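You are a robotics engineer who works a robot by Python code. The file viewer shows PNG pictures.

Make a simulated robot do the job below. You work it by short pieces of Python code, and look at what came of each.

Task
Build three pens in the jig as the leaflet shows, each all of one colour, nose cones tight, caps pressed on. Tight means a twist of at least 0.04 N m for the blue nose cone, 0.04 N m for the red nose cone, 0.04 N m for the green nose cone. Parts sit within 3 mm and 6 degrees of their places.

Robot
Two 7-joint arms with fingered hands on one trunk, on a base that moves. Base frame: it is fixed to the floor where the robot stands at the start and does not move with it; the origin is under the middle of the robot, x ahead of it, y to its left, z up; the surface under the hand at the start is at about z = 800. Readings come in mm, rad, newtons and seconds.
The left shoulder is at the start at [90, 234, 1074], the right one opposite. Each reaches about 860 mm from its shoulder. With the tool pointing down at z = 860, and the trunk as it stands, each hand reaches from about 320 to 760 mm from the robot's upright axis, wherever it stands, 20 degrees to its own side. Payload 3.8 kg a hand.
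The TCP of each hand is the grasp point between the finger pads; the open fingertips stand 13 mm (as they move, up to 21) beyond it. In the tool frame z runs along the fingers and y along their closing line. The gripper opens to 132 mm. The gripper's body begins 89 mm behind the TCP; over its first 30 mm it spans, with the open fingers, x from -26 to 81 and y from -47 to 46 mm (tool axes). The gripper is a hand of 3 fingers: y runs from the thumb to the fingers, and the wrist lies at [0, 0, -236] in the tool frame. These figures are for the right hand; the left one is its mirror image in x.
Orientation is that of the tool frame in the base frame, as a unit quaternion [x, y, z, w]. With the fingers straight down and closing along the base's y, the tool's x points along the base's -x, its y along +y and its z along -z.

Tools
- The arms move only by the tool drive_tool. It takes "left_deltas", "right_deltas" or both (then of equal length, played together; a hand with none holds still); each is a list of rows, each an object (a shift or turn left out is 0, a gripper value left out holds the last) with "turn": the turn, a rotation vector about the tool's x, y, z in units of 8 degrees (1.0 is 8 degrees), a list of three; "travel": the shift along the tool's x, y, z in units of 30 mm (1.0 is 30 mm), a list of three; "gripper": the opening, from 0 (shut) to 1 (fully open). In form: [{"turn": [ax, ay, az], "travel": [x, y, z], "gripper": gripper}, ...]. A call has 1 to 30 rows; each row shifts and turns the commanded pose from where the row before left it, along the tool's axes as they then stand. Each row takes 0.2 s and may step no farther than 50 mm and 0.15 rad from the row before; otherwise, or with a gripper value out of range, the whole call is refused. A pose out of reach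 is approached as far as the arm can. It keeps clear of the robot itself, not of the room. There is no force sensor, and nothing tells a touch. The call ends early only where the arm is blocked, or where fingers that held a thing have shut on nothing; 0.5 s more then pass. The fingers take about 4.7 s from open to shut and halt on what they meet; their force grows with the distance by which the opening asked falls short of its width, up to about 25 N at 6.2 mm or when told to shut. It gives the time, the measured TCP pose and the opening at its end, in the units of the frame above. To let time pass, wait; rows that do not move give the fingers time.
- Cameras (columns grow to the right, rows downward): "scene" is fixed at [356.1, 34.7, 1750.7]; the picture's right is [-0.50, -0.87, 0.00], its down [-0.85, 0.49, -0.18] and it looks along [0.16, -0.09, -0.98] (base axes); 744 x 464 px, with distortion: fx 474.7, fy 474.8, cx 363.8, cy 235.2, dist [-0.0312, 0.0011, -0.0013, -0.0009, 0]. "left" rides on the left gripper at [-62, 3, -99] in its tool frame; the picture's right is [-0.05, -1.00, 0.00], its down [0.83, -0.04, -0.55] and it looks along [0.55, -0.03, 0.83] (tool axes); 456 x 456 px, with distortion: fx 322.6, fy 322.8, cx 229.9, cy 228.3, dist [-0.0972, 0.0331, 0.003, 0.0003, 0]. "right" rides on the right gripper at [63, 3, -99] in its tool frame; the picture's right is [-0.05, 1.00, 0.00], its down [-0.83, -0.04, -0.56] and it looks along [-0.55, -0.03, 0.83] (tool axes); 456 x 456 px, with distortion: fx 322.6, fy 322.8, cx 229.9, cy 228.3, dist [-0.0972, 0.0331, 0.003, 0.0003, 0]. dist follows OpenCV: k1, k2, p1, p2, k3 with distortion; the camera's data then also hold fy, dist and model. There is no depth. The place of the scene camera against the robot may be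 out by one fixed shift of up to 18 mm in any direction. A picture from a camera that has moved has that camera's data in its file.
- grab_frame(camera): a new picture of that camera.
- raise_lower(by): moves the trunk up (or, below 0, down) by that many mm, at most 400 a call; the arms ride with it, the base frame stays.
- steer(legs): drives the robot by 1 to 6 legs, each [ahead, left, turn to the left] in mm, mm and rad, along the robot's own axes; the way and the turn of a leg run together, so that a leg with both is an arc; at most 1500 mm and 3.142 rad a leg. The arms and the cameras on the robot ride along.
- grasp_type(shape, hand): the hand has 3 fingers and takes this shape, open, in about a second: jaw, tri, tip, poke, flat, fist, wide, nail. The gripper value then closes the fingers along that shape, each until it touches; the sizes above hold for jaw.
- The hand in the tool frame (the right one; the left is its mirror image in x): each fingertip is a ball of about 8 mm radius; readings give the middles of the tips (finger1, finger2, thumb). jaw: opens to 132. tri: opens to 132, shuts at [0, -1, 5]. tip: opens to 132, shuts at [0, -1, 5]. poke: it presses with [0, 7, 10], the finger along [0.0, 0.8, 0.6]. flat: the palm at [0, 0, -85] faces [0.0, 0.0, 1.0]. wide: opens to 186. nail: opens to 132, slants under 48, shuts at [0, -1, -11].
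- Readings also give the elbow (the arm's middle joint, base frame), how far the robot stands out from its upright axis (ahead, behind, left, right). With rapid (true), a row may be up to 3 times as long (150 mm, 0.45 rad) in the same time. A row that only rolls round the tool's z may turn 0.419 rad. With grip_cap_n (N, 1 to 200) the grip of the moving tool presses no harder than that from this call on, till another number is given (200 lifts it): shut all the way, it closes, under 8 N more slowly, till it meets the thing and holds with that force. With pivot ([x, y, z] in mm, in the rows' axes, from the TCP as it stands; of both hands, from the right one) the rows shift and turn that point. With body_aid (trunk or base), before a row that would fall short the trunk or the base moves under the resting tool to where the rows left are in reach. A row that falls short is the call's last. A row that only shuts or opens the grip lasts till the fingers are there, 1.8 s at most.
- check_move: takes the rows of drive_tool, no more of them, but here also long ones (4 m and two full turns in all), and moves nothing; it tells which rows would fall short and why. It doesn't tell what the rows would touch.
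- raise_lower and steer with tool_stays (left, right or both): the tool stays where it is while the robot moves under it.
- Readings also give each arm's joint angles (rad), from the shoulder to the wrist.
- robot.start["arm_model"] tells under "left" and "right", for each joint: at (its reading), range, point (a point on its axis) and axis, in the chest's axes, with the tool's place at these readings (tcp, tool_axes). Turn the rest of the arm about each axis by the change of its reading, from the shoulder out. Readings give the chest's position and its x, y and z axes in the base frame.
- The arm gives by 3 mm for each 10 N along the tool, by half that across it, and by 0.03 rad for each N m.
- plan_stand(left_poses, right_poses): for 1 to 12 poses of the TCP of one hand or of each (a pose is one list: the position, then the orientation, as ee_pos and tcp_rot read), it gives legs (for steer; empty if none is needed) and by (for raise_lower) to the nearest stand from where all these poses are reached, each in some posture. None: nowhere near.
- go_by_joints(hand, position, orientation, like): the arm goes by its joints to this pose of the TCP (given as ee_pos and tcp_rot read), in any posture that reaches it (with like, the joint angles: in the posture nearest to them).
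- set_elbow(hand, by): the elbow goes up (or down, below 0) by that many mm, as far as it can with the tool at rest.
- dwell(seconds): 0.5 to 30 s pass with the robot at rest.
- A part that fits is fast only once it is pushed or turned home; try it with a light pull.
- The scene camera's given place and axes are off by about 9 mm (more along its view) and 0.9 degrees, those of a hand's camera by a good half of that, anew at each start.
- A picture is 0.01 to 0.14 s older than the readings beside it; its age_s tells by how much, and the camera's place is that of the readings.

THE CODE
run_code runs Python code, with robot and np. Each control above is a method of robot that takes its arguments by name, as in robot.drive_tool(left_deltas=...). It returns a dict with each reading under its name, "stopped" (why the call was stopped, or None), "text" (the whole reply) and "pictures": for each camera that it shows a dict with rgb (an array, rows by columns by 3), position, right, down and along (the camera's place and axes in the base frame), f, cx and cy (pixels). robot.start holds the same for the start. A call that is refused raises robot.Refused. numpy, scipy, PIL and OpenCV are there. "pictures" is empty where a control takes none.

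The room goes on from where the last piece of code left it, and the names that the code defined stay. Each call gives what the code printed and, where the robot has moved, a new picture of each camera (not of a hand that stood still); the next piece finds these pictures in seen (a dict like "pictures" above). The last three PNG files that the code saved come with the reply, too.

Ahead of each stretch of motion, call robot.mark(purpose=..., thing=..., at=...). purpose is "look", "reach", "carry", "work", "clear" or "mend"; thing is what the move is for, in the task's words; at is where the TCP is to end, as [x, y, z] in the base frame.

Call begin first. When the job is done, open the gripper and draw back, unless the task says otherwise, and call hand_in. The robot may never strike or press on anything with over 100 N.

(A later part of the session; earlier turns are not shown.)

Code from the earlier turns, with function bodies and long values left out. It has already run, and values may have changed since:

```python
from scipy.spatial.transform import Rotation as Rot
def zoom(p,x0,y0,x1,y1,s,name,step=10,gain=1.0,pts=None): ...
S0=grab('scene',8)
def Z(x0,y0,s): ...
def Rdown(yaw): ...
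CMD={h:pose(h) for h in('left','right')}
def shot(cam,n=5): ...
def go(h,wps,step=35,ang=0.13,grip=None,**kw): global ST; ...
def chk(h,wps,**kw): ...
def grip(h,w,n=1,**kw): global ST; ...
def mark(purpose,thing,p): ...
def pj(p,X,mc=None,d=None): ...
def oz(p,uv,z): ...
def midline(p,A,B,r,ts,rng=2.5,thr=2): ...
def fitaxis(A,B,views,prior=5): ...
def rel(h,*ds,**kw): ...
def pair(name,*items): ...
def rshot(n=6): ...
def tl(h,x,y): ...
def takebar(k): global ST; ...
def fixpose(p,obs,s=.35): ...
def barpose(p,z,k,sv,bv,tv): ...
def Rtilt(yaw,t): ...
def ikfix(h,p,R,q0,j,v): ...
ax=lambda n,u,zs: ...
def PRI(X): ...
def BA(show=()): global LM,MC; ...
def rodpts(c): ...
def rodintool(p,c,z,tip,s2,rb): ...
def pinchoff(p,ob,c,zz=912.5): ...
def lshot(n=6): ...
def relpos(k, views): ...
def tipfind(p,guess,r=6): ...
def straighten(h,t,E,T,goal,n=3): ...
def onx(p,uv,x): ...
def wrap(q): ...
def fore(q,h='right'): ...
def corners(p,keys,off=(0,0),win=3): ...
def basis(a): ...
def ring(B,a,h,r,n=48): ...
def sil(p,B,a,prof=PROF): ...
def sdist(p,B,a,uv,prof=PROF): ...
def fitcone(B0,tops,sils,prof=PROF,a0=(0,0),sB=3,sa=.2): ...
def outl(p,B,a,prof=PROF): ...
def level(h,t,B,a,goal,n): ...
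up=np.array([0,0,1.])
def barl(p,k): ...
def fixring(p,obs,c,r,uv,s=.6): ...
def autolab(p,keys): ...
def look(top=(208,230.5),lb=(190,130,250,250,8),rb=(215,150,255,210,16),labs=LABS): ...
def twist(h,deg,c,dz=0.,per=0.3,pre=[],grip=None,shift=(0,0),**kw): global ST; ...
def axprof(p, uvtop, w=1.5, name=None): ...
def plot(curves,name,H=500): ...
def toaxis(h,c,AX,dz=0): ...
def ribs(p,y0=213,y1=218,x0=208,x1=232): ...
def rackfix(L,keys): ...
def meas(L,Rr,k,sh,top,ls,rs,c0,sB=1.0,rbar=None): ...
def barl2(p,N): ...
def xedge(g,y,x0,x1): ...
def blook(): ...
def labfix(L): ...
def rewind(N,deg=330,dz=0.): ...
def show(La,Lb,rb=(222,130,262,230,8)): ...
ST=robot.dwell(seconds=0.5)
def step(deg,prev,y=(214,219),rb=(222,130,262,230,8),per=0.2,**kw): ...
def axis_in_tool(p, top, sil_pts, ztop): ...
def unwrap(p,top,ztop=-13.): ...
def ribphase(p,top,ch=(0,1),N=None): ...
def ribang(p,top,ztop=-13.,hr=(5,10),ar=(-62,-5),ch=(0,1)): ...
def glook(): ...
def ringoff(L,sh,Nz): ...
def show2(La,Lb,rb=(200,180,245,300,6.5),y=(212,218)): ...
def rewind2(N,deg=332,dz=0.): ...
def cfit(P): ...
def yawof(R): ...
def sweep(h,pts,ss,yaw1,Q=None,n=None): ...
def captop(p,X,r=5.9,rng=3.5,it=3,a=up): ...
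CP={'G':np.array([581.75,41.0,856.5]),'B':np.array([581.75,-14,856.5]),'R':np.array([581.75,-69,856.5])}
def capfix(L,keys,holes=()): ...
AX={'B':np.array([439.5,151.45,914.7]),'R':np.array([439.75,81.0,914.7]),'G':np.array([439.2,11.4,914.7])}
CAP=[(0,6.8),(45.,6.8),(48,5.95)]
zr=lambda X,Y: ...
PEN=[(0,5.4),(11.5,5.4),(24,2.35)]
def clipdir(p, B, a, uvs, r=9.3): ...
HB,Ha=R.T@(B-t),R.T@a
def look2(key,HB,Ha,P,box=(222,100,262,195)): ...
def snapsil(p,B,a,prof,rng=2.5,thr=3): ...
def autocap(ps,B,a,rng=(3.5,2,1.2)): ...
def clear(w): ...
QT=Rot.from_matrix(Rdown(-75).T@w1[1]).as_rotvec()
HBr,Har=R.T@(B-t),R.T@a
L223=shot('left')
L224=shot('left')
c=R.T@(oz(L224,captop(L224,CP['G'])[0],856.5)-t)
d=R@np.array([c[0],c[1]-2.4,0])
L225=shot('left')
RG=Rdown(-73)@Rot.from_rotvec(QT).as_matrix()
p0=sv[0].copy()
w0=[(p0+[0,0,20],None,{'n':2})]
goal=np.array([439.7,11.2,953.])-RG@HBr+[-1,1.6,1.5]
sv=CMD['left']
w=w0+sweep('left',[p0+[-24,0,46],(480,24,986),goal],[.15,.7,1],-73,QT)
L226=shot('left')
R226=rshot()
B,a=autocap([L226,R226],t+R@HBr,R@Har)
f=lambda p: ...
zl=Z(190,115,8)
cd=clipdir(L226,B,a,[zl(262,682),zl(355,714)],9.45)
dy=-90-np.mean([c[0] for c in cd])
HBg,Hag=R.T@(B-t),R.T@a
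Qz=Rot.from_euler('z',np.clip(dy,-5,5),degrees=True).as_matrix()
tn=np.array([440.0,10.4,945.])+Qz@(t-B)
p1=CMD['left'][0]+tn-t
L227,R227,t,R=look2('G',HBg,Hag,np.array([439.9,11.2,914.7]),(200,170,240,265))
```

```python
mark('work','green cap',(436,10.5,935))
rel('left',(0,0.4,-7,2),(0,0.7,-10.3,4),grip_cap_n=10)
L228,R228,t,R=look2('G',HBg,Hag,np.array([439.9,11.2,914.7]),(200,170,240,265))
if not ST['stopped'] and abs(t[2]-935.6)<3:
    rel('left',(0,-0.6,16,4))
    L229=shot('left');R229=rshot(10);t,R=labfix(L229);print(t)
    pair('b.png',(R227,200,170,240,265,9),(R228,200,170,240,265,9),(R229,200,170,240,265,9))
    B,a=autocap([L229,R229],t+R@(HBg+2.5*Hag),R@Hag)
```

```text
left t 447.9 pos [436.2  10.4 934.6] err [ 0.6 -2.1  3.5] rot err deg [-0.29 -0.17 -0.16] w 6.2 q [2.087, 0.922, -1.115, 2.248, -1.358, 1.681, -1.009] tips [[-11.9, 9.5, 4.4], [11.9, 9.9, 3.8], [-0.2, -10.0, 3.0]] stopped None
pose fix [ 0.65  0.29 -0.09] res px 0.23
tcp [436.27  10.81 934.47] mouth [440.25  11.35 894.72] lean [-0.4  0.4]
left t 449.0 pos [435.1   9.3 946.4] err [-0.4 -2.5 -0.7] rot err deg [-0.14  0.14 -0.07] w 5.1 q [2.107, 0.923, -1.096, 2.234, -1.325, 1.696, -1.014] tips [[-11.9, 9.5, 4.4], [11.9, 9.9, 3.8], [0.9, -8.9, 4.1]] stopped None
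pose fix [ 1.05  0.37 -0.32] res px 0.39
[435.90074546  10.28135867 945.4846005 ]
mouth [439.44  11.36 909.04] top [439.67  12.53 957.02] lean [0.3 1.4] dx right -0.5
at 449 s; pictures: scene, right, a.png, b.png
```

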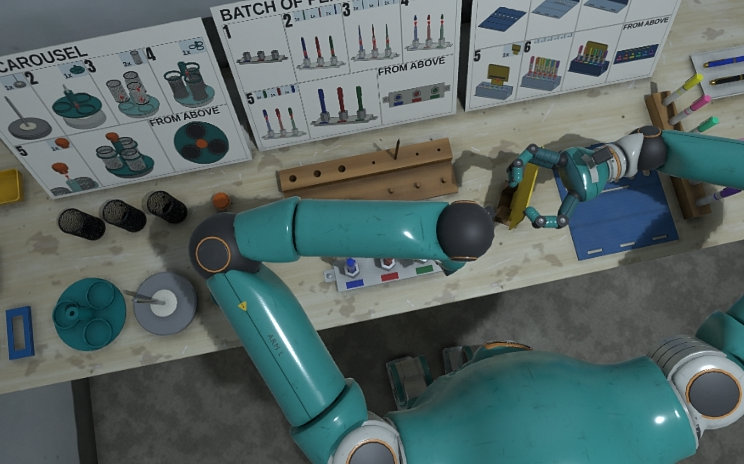

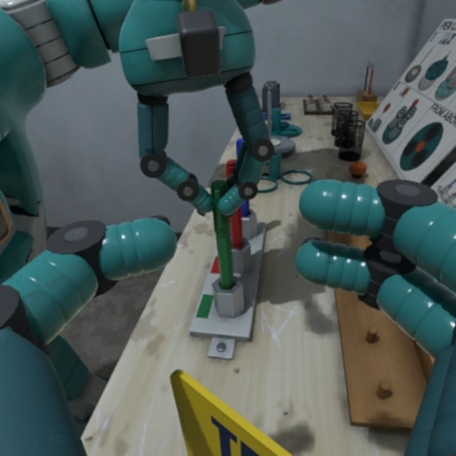

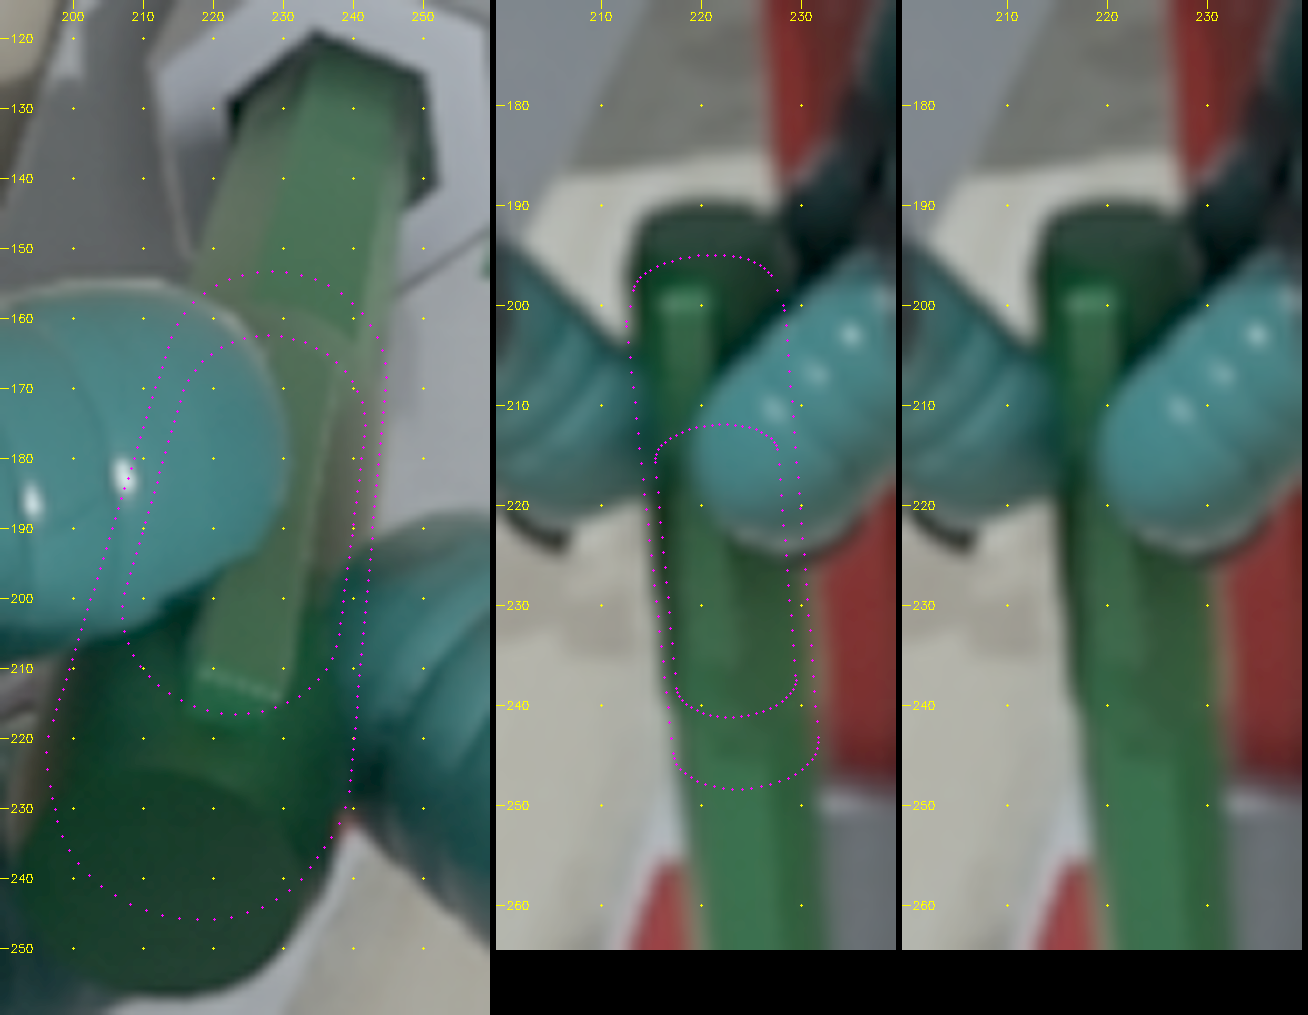

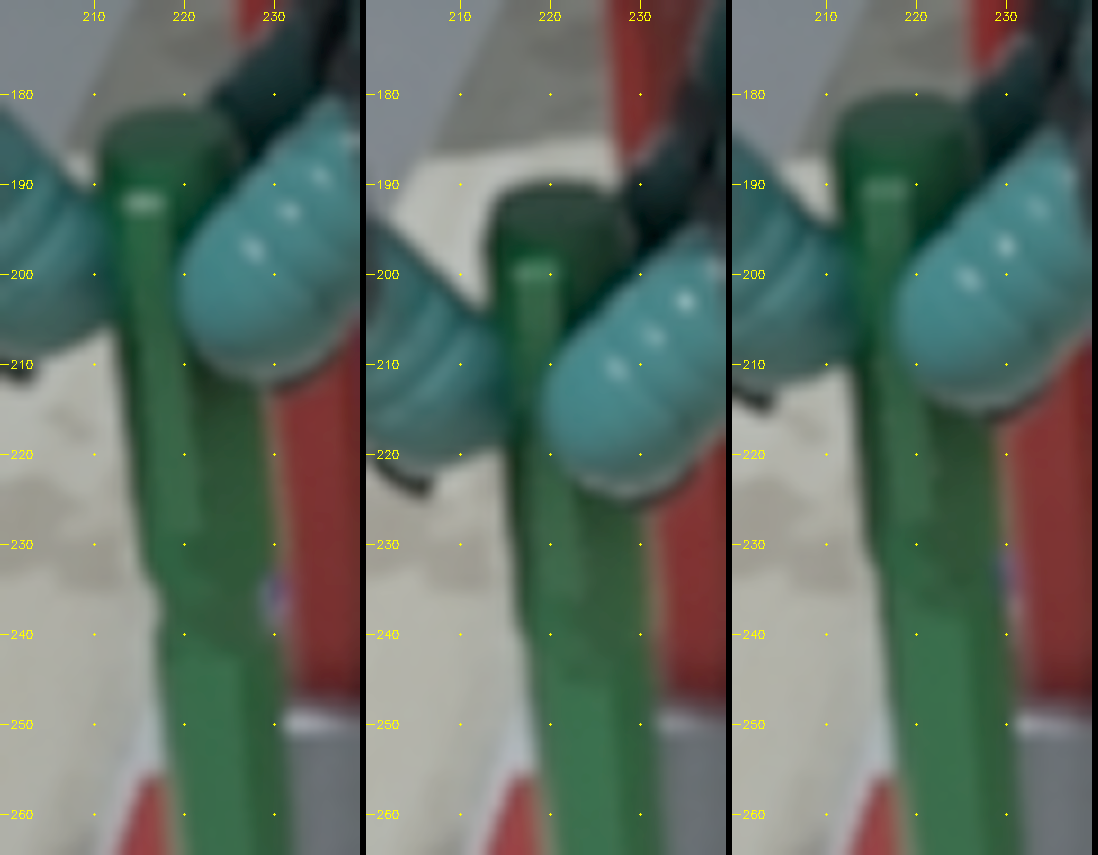

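```python
rel('left',(0,-0.3,-11,3))
mark('clear','green cap',(425,60,1030))
grip('left',22,1)
L230=shot('left');R230=rshot(10);t,R=labfix(L230);print(t)
B,a=autocap([L230,R230],[439.9,11.2,900.6],up)
S3=[np.array(x) for x in([440.1,151.2,900.6],[439.9,81.2,900.6],[439.9,11.2,900.6])]
f=lambda p:np.vstack([outl(p,X,up,CAP) for X in S3]+[pj(p,[X+[s,-9.3,46] for s in(-1.8,1.8)]) for X in S3])
pair('b.png',(R230,200,130,260,265,7,{'gain':1.5,'pts':f(R230)}),(L230,185,115,260,275,6,{'gain':1.5,'pts':f(L230)}),(L230,95,280,195,456,5,{'gain':1.5,'pts':f(L230)}))
```

```text
left t 450.1 pos [435.8  10.1 936.2] err [ 0.3 -1.5  0.1] rot err deg [-0.14 -0.12 -0.15] w 5.1 q [2.087, 0.918, -1.11, 2.241, -1.353, 1.686, -1.011] tips [[-11.9, 9.5, 4.4], [11.9, 9.9, 3.8], [0.9, -8.9, 4.1]] stopped None
left t 451.2 pos [437.4   9.6 935.8] err [ 1.8 -1.9 -0.3] rot err deg [-0.04  0.08 -0.15] w 23.4 q [2.086, 0.918, -1.112, 2.241, -1.354, 1.686, -1.011] tips [[-11.9, 18.2, 5.4], [12.2, 18.0, 5.4], [0.0, -20.6, 3.8]] stopped None
pose fix [ 0.2   0.26 -0.11] res px 0.45
[436.89681379   9.90709643 935.6075494 ]
mouth [440.07   8.58 900.38] top [439.51  12.11 948.25] lean [-0.7  4.2] dx right -0.9
at 451 s; pictures: scene, right, left, b.png
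```

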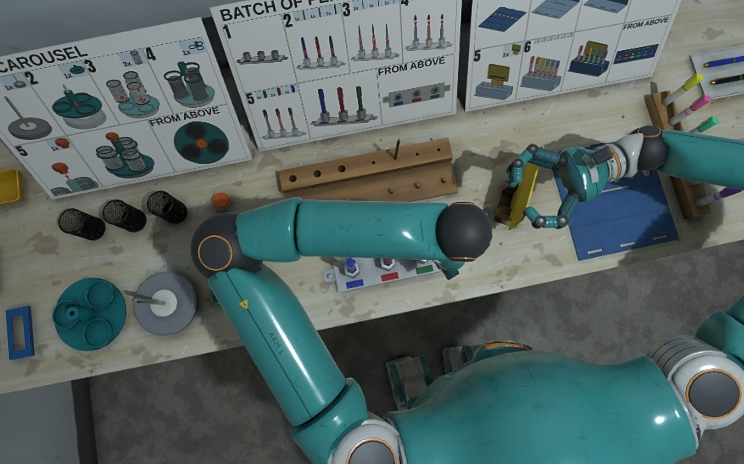

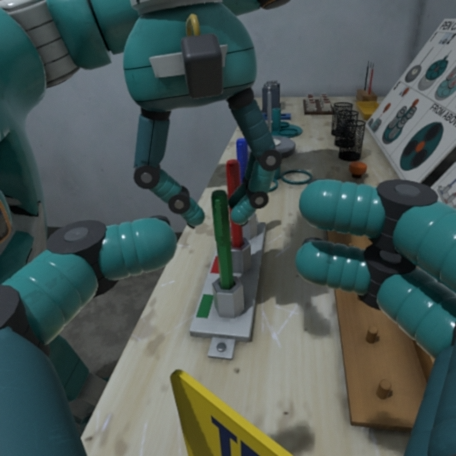

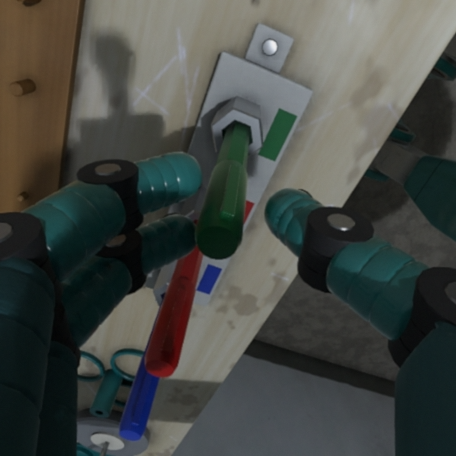

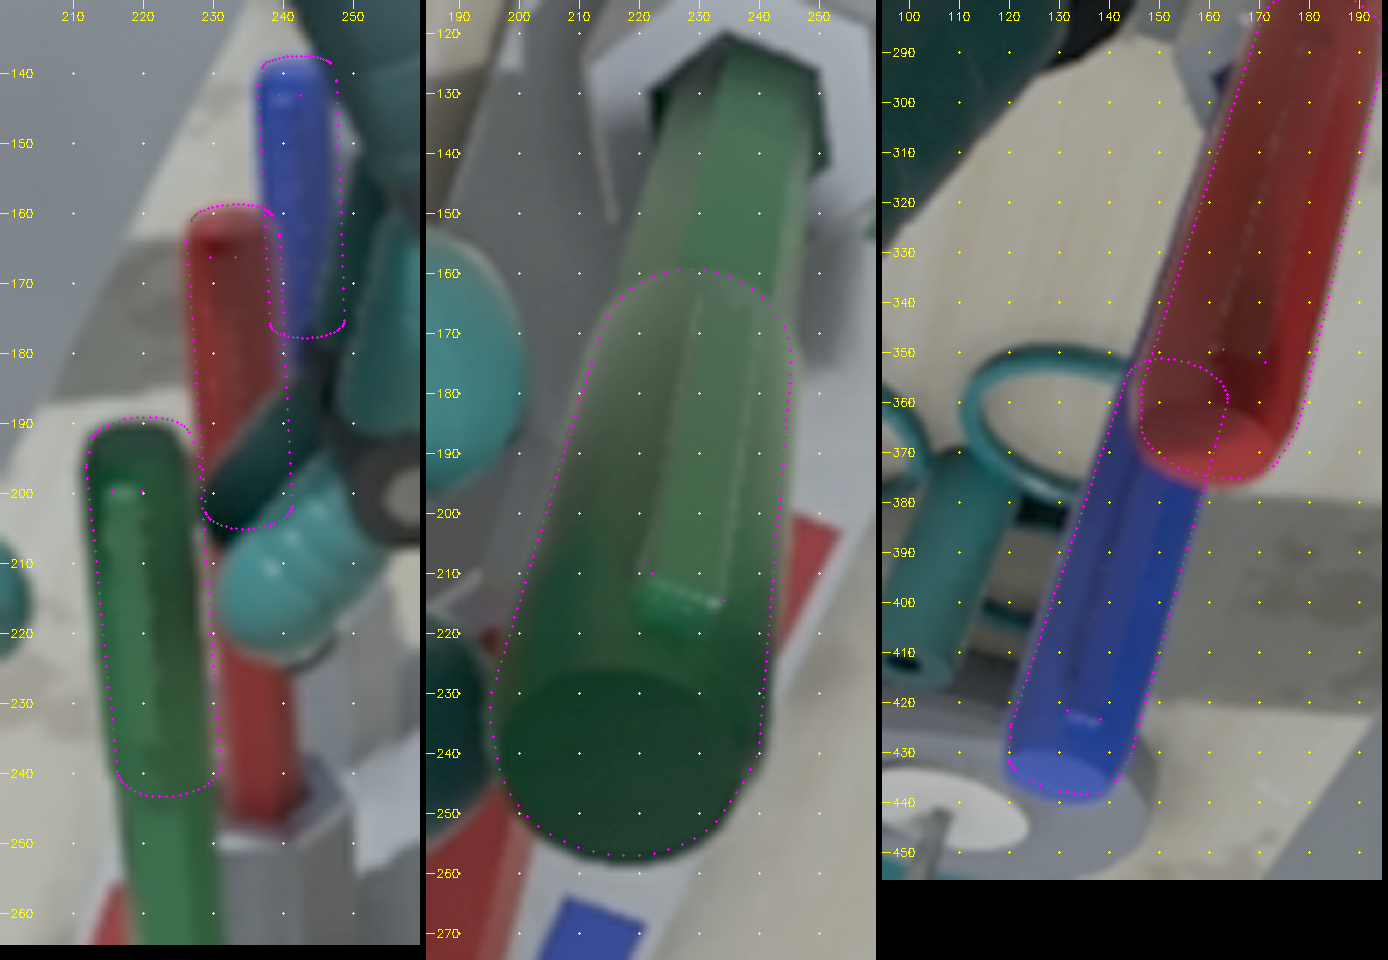

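```python
p0=CMD['left'][0].copy()
w=[(p0+[0,0.5,45],None,{'n':2,'grip':24}),(p0+[-4,25,80],None,{'n':1,'grip':60}),((425,130,1050),None,{'n':3,'grip':60})]
chk('left',w)
mark('clear','green cap',(425,130,1050))
go('left',w)
L231=shot('left');R231=rshot(10);S231=shot('scene')
pair('a.png',(S0,0,0,744,464,1,{'step':100}),(S231,0,0,744,464,1,{'step':100}))
zoom(R231,170,120,300,360,4,'b.png',gain=1.4,step=20,pts=f(R231))
```

```text
6 every row is in reach
left fingertips at the last pose, as now bent (base frame): [[463.0, -27.0, 1045.0], [465.0, -3.0, 1045.0], [425.0, -15.0, 1043.0]]
left t 452.9 pos [ 424.9  128.  1046.9] err [-0.1 -2.  -3.1] rot err deg [-0.39  0.14 -0.24] w 59.5 q [2.232, 1.365, -0.946, 2.246, -0.991, 1.827, -1.311] tips [[-11.7, 37.5, 5.2], [11.5, 38.3, 5.0], [0.2, -39.0, 3.3]] stopped None
at 453 s; pictures: scene, left, a.png, b.png
```

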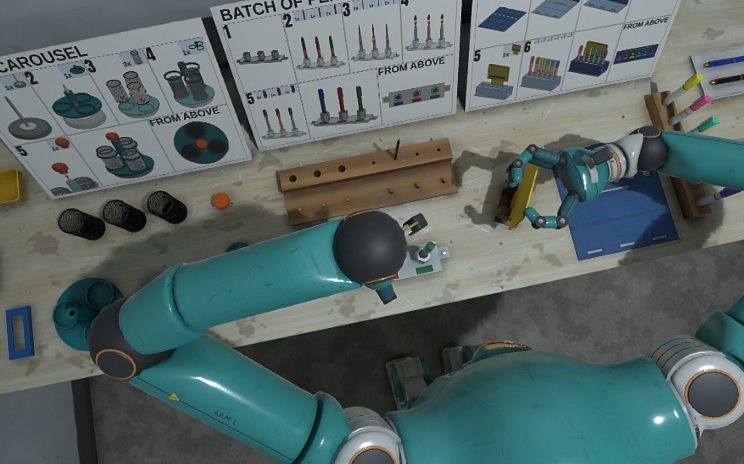

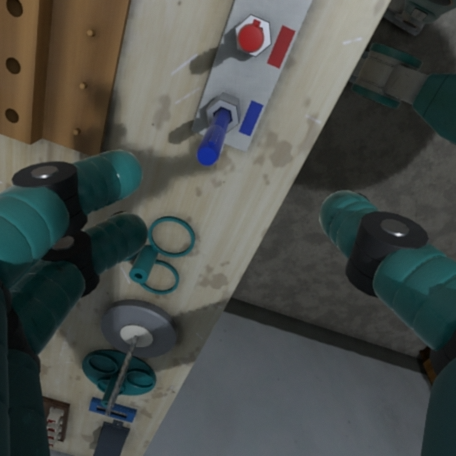

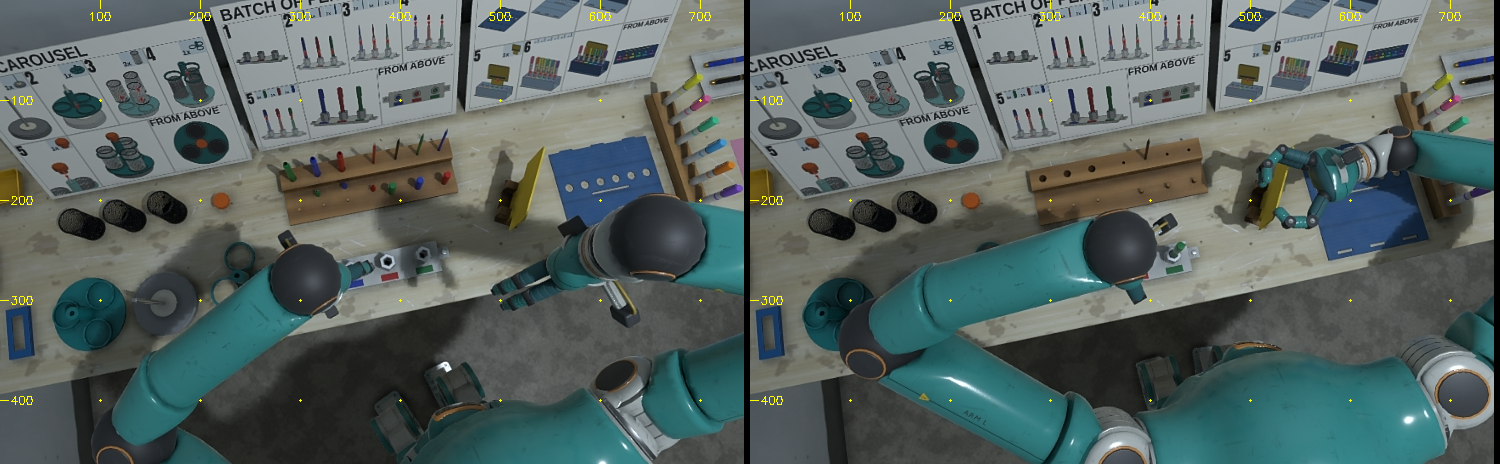

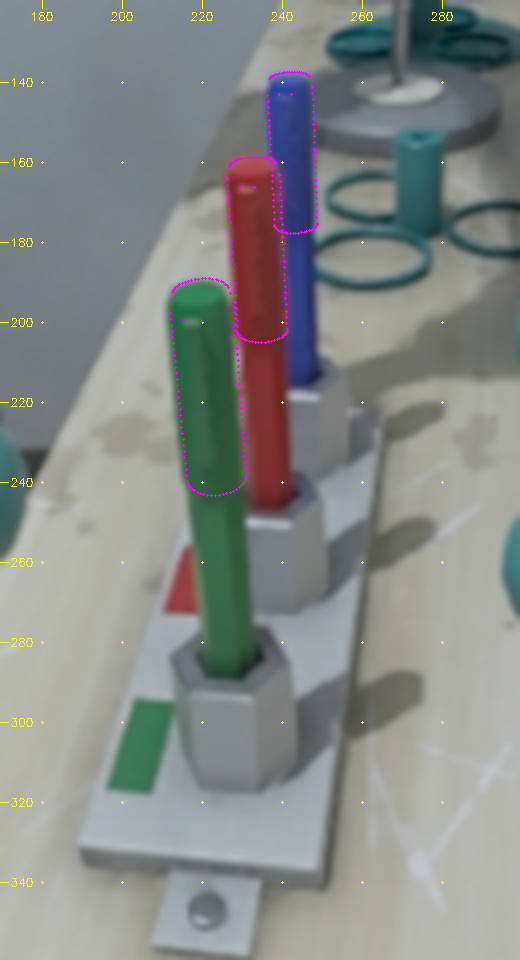

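Request:
hand_in()

```text
Handed in.
```

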